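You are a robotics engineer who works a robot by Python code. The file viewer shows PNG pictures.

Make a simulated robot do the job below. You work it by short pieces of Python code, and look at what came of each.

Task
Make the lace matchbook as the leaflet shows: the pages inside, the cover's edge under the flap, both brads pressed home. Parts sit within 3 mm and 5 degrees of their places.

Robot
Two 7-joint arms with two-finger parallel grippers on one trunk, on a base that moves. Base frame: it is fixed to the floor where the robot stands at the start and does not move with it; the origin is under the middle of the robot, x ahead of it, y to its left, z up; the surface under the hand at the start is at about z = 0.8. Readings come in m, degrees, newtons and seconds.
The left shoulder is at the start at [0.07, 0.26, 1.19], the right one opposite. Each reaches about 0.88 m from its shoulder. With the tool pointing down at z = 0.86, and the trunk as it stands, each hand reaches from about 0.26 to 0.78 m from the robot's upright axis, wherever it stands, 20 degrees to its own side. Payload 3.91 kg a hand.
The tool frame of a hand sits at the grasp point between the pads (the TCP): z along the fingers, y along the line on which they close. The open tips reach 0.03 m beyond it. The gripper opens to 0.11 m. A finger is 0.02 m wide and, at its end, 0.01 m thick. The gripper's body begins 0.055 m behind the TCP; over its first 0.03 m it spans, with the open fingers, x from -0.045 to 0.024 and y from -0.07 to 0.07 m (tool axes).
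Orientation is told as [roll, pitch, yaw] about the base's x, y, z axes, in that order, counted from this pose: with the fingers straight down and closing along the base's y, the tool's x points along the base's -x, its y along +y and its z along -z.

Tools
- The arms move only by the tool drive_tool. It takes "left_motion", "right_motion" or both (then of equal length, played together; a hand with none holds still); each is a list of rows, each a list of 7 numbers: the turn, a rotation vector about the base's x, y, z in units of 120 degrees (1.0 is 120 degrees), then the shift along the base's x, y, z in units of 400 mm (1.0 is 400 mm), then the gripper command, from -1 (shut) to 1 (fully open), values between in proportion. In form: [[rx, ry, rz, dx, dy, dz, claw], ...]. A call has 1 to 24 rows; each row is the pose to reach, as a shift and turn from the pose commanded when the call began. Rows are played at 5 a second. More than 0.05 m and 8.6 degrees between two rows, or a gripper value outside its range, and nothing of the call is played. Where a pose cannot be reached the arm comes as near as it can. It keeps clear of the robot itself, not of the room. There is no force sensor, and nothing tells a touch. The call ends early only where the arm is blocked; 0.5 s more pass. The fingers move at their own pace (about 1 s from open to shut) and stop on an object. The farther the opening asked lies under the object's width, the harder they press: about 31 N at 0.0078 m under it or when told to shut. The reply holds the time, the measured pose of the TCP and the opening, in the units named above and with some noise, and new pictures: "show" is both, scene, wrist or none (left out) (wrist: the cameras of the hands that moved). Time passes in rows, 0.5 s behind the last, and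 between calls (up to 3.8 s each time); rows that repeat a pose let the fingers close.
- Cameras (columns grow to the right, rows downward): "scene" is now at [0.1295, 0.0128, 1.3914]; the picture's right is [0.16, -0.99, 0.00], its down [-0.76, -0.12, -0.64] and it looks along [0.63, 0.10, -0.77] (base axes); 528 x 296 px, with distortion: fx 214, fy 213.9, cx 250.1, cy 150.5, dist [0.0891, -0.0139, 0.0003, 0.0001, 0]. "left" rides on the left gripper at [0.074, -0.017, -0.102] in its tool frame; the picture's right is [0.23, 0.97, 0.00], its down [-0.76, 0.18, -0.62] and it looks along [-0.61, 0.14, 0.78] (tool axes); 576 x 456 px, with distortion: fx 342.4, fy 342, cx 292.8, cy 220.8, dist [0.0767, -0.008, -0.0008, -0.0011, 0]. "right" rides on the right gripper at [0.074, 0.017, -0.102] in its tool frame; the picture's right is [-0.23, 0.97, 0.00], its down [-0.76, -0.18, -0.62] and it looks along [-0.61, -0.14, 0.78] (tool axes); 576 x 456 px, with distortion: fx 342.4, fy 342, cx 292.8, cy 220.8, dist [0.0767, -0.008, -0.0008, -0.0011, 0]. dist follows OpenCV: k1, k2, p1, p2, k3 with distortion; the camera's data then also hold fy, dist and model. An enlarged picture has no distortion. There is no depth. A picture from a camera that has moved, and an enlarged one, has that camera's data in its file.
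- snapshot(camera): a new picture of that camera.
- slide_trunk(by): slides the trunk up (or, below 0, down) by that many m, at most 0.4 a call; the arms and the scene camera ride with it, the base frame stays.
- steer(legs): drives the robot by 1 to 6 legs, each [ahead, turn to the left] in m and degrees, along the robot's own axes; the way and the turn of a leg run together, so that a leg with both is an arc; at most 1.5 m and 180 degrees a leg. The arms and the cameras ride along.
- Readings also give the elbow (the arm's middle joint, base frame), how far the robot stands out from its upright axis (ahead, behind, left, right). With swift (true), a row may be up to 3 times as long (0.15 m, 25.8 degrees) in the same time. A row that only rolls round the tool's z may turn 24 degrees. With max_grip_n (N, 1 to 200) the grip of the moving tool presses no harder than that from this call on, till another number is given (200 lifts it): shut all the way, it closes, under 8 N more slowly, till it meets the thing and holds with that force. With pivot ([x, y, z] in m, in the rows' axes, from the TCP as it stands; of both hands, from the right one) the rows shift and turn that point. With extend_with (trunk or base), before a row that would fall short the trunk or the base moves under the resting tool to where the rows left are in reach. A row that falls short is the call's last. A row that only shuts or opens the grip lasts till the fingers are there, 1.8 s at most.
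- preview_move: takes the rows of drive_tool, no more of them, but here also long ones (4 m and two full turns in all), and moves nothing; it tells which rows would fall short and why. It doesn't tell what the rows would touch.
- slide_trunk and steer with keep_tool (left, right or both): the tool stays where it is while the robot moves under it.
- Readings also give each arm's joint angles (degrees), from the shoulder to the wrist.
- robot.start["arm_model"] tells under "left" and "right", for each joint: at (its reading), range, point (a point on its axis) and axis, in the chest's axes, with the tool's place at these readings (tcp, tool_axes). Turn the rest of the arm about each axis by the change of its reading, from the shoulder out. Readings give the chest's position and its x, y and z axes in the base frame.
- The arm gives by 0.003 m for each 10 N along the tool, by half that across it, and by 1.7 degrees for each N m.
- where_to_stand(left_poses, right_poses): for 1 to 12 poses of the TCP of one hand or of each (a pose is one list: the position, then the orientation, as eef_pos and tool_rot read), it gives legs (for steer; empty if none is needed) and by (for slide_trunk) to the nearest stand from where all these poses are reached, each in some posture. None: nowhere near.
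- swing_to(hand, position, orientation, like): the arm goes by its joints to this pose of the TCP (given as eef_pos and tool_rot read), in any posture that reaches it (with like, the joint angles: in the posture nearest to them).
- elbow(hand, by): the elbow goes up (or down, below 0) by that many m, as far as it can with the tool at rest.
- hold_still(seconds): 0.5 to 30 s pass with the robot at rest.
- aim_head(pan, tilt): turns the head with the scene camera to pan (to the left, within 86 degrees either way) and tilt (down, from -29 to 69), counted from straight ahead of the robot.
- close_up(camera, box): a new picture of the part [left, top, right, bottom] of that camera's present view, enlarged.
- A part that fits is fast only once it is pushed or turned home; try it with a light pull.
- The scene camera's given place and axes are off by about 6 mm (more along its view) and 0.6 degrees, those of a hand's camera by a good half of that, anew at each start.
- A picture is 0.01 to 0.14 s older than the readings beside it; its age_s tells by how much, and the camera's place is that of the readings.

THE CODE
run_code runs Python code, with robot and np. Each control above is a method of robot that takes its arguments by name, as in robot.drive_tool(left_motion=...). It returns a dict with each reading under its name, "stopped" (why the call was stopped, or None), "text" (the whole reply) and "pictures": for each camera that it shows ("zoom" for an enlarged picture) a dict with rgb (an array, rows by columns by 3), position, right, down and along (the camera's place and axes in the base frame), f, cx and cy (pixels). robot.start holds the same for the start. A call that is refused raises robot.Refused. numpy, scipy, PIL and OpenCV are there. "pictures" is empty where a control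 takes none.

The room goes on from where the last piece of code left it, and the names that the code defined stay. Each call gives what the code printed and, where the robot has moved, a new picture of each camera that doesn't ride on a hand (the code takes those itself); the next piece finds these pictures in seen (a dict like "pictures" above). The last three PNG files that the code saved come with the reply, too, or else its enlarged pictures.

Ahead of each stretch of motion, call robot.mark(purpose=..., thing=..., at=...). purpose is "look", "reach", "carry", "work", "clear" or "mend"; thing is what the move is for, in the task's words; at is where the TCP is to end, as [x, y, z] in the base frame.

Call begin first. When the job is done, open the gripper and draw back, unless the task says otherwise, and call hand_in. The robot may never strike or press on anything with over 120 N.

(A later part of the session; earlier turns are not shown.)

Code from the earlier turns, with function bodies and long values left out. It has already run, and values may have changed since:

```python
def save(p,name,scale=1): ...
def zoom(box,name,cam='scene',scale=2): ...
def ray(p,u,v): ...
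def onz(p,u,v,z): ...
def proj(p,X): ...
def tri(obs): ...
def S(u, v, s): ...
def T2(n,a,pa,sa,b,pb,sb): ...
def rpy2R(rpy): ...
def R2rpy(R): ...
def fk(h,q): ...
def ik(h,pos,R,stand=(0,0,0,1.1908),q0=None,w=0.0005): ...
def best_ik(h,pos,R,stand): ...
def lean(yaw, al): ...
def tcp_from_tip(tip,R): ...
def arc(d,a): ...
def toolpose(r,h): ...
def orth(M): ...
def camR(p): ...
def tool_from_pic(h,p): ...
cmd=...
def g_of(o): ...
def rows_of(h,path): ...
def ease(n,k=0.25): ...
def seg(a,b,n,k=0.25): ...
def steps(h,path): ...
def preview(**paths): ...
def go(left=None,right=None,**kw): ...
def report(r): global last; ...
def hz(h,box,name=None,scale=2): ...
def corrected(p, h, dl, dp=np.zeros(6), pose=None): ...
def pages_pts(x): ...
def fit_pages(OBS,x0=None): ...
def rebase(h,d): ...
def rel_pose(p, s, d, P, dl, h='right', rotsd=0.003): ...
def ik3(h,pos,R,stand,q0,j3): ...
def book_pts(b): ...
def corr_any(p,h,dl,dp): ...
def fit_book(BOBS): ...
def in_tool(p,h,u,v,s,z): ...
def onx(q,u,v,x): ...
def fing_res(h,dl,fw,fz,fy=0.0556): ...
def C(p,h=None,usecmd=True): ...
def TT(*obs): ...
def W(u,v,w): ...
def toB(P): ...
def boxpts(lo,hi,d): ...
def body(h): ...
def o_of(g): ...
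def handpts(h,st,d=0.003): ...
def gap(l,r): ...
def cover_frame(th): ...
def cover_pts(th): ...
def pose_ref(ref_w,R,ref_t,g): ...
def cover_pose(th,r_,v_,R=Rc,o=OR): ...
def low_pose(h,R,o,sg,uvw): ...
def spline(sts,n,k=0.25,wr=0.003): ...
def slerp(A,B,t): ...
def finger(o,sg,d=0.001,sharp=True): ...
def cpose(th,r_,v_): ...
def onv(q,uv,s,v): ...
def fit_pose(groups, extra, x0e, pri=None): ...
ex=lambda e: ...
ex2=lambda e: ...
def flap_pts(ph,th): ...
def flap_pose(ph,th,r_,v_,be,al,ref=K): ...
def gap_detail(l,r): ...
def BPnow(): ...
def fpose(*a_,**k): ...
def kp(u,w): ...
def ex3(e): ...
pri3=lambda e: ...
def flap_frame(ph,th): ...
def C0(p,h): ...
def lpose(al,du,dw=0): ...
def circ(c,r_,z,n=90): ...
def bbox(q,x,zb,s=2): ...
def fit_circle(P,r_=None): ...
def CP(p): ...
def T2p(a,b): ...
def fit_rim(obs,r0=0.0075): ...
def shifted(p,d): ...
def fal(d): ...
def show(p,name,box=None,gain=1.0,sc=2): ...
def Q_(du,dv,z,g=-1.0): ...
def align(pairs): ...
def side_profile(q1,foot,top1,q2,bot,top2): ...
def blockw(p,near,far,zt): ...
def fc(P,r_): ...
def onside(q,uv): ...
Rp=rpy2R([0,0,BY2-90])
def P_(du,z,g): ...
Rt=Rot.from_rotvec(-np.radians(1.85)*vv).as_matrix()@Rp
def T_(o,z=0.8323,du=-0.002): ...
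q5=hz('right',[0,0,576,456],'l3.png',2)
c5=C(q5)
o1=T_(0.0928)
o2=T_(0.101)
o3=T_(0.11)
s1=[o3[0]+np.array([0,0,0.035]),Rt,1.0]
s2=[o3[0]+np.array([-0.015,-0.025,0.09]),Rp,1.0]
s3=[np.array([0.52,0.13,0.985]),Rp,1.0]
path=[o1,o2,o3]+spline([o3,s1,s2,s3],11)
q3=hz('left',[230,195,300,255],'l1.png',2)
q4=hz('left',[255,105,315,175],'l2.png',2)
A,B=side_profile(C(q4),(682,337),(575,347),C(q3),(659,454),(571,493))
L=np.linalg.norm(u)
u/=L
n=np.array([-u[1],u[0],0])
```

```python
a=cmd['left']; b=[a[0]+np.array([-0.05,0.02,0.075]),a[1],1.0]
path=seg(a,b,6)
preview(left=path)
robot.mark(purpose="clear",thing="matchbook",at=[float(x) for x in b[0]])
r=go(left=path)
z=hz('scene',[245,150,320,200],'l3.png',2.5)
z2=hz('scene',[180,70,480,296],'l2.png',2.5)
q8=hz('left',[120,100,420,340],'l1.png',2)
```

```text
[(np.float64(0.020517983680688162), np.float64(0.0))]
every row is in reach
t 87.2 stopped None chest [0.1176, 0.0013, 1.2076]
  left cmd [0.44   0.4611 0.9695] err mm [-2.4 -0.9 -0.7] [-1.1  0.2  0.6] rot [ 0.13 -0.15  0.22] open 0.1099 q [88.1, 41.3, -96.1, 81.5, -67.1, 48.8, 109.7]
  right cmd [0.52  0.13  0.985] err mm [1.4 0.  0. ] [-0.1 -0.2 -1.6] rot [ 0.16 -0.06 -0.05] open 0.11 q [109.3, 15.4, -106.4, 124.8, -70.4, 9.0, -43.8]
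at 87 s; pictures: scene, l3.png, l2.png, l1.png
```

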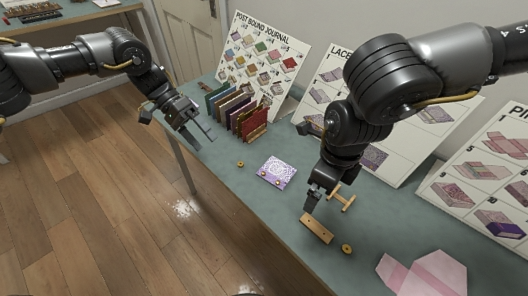

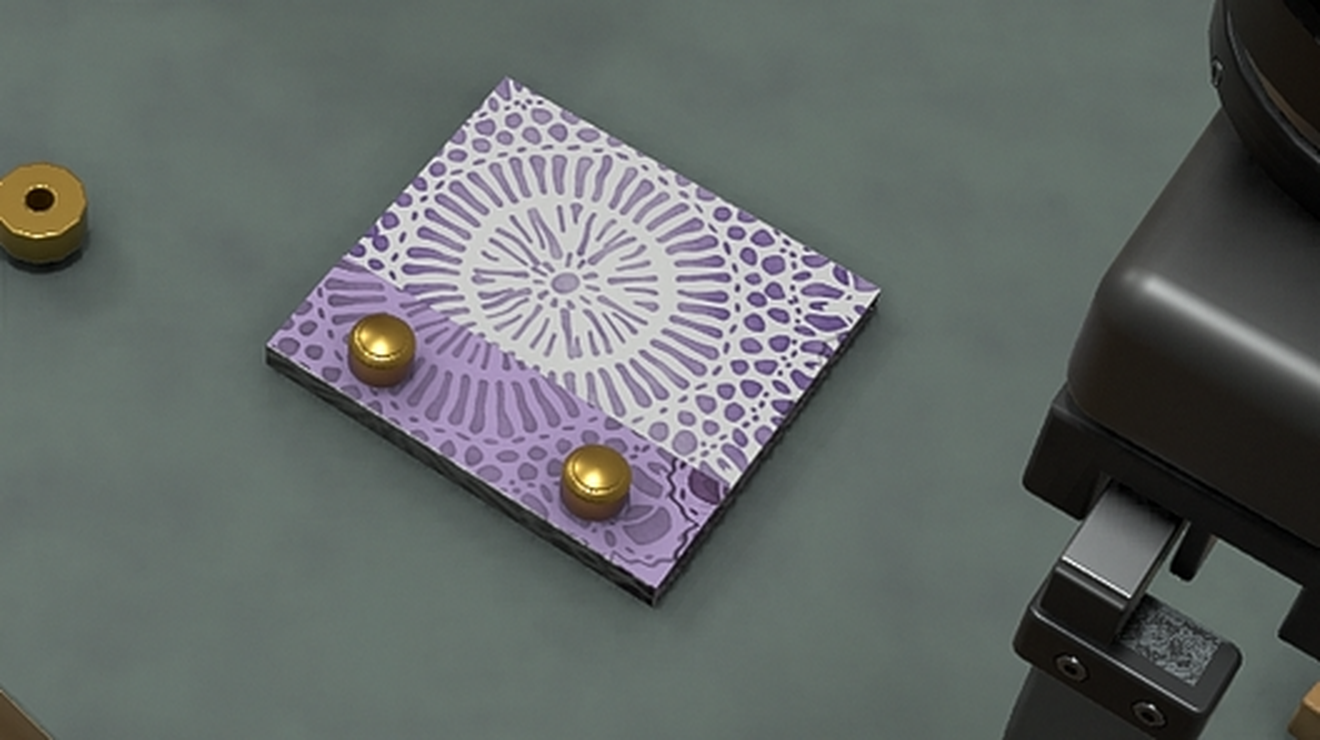

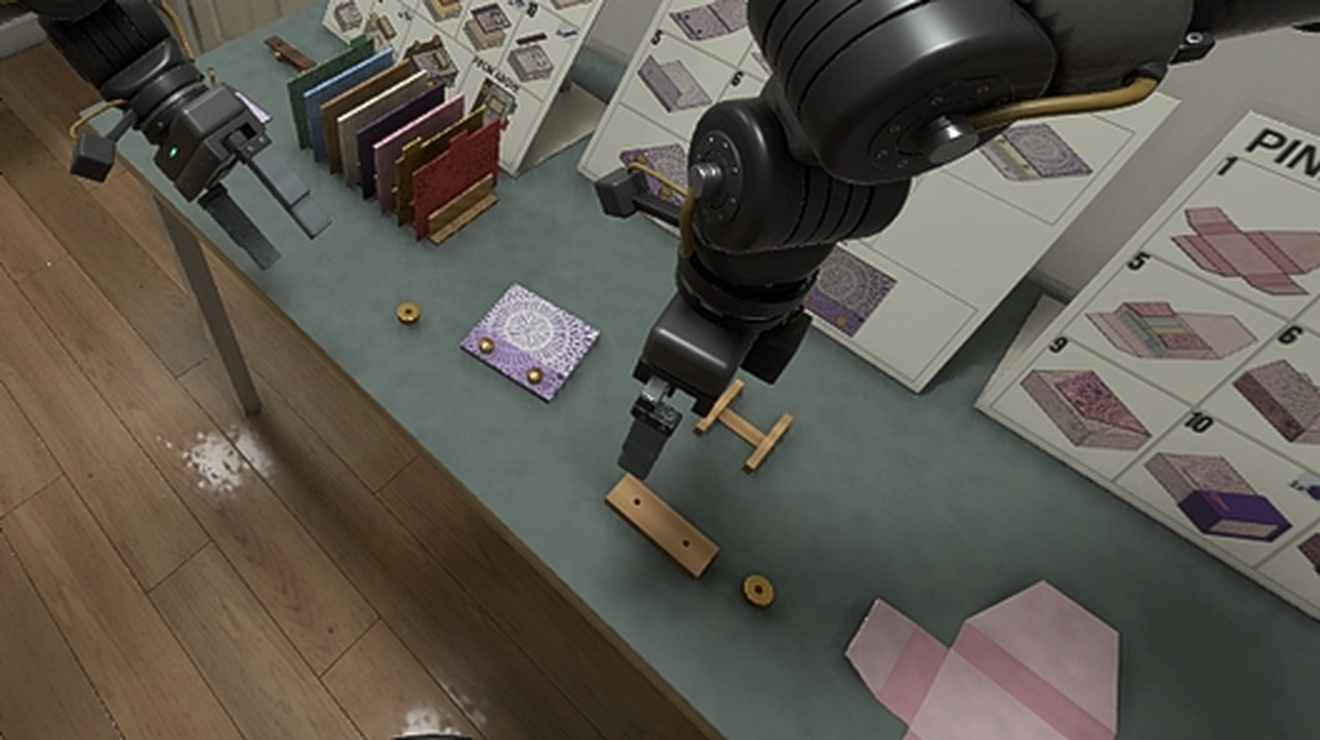

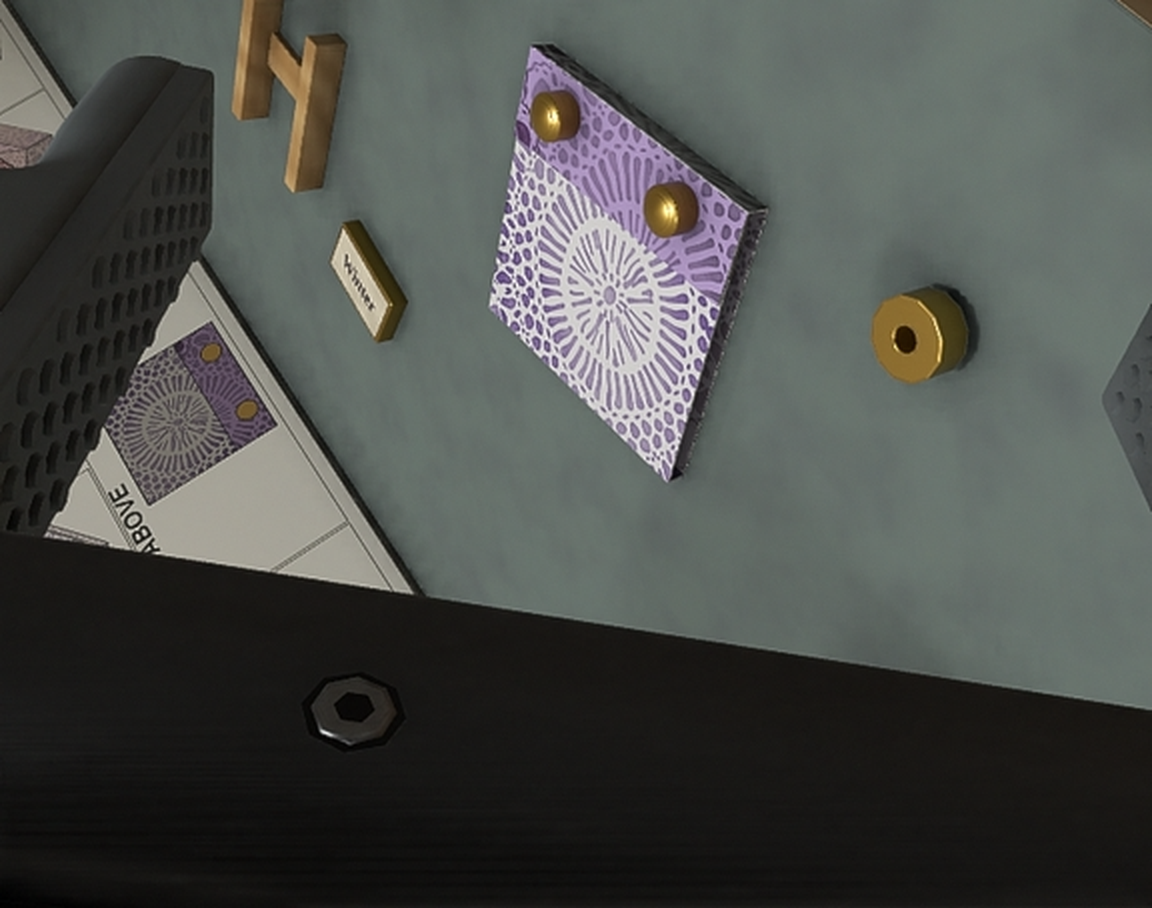

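```python
p=robot.start['pictures']['scene']
save(p,'l1.png',2.5)
now=robot.snapshot(camera='scene')['pictures']['scene']; save(now,'l2.png',2.5)
```

```text
at 87 s; pictures: l1.png, l2.png
```

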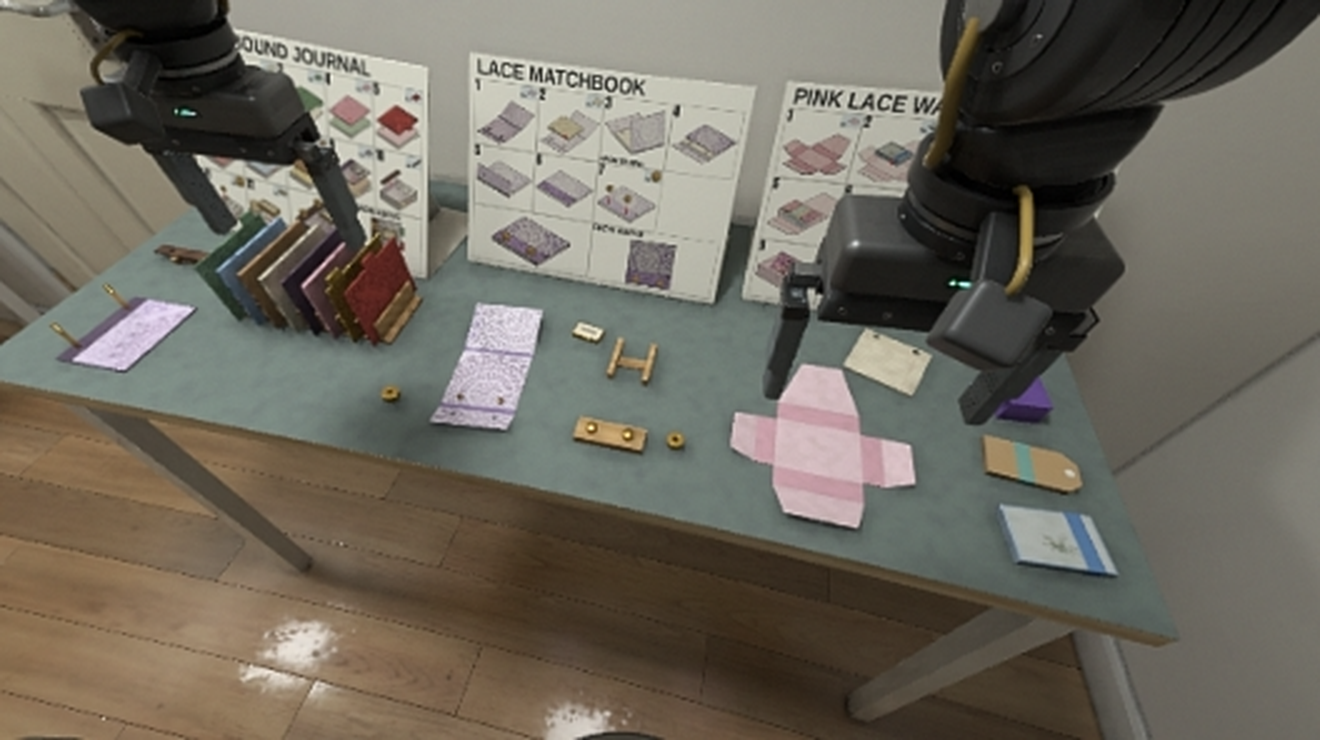

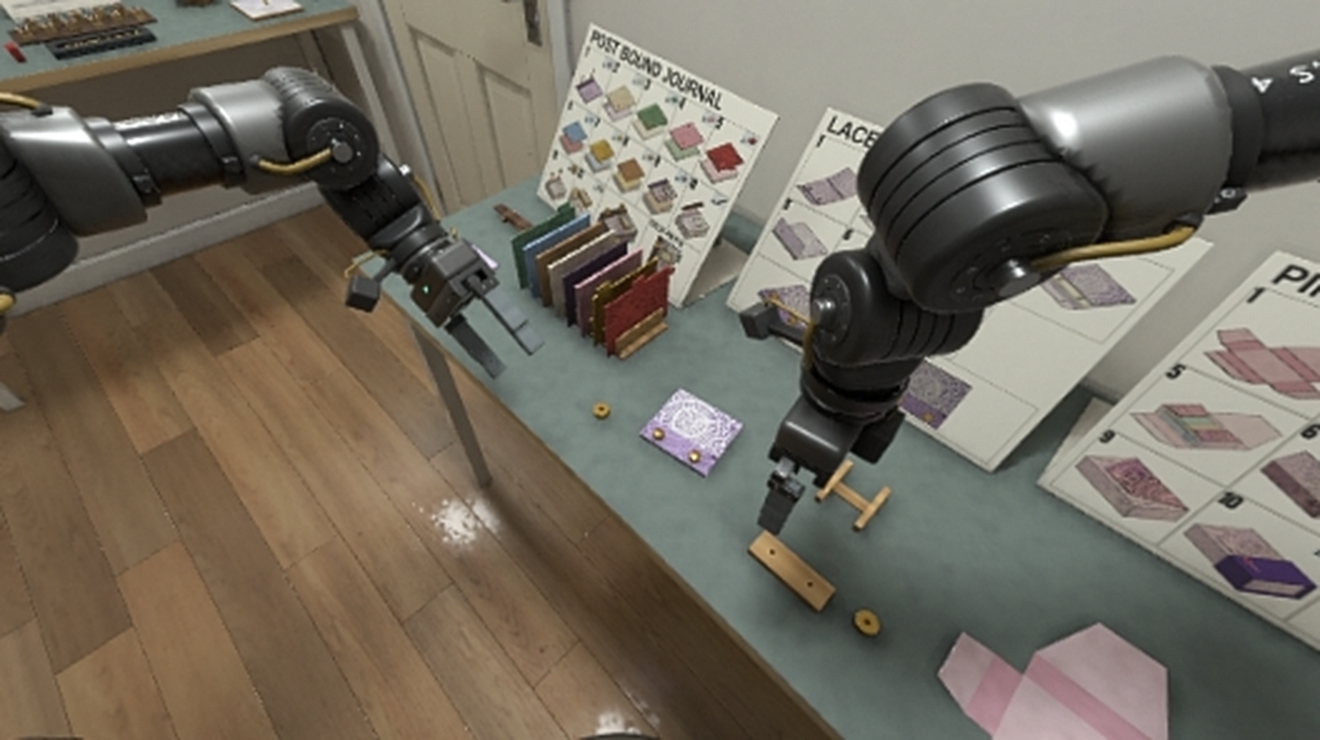

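Request:
hand_in()

```text
Handed in.
```

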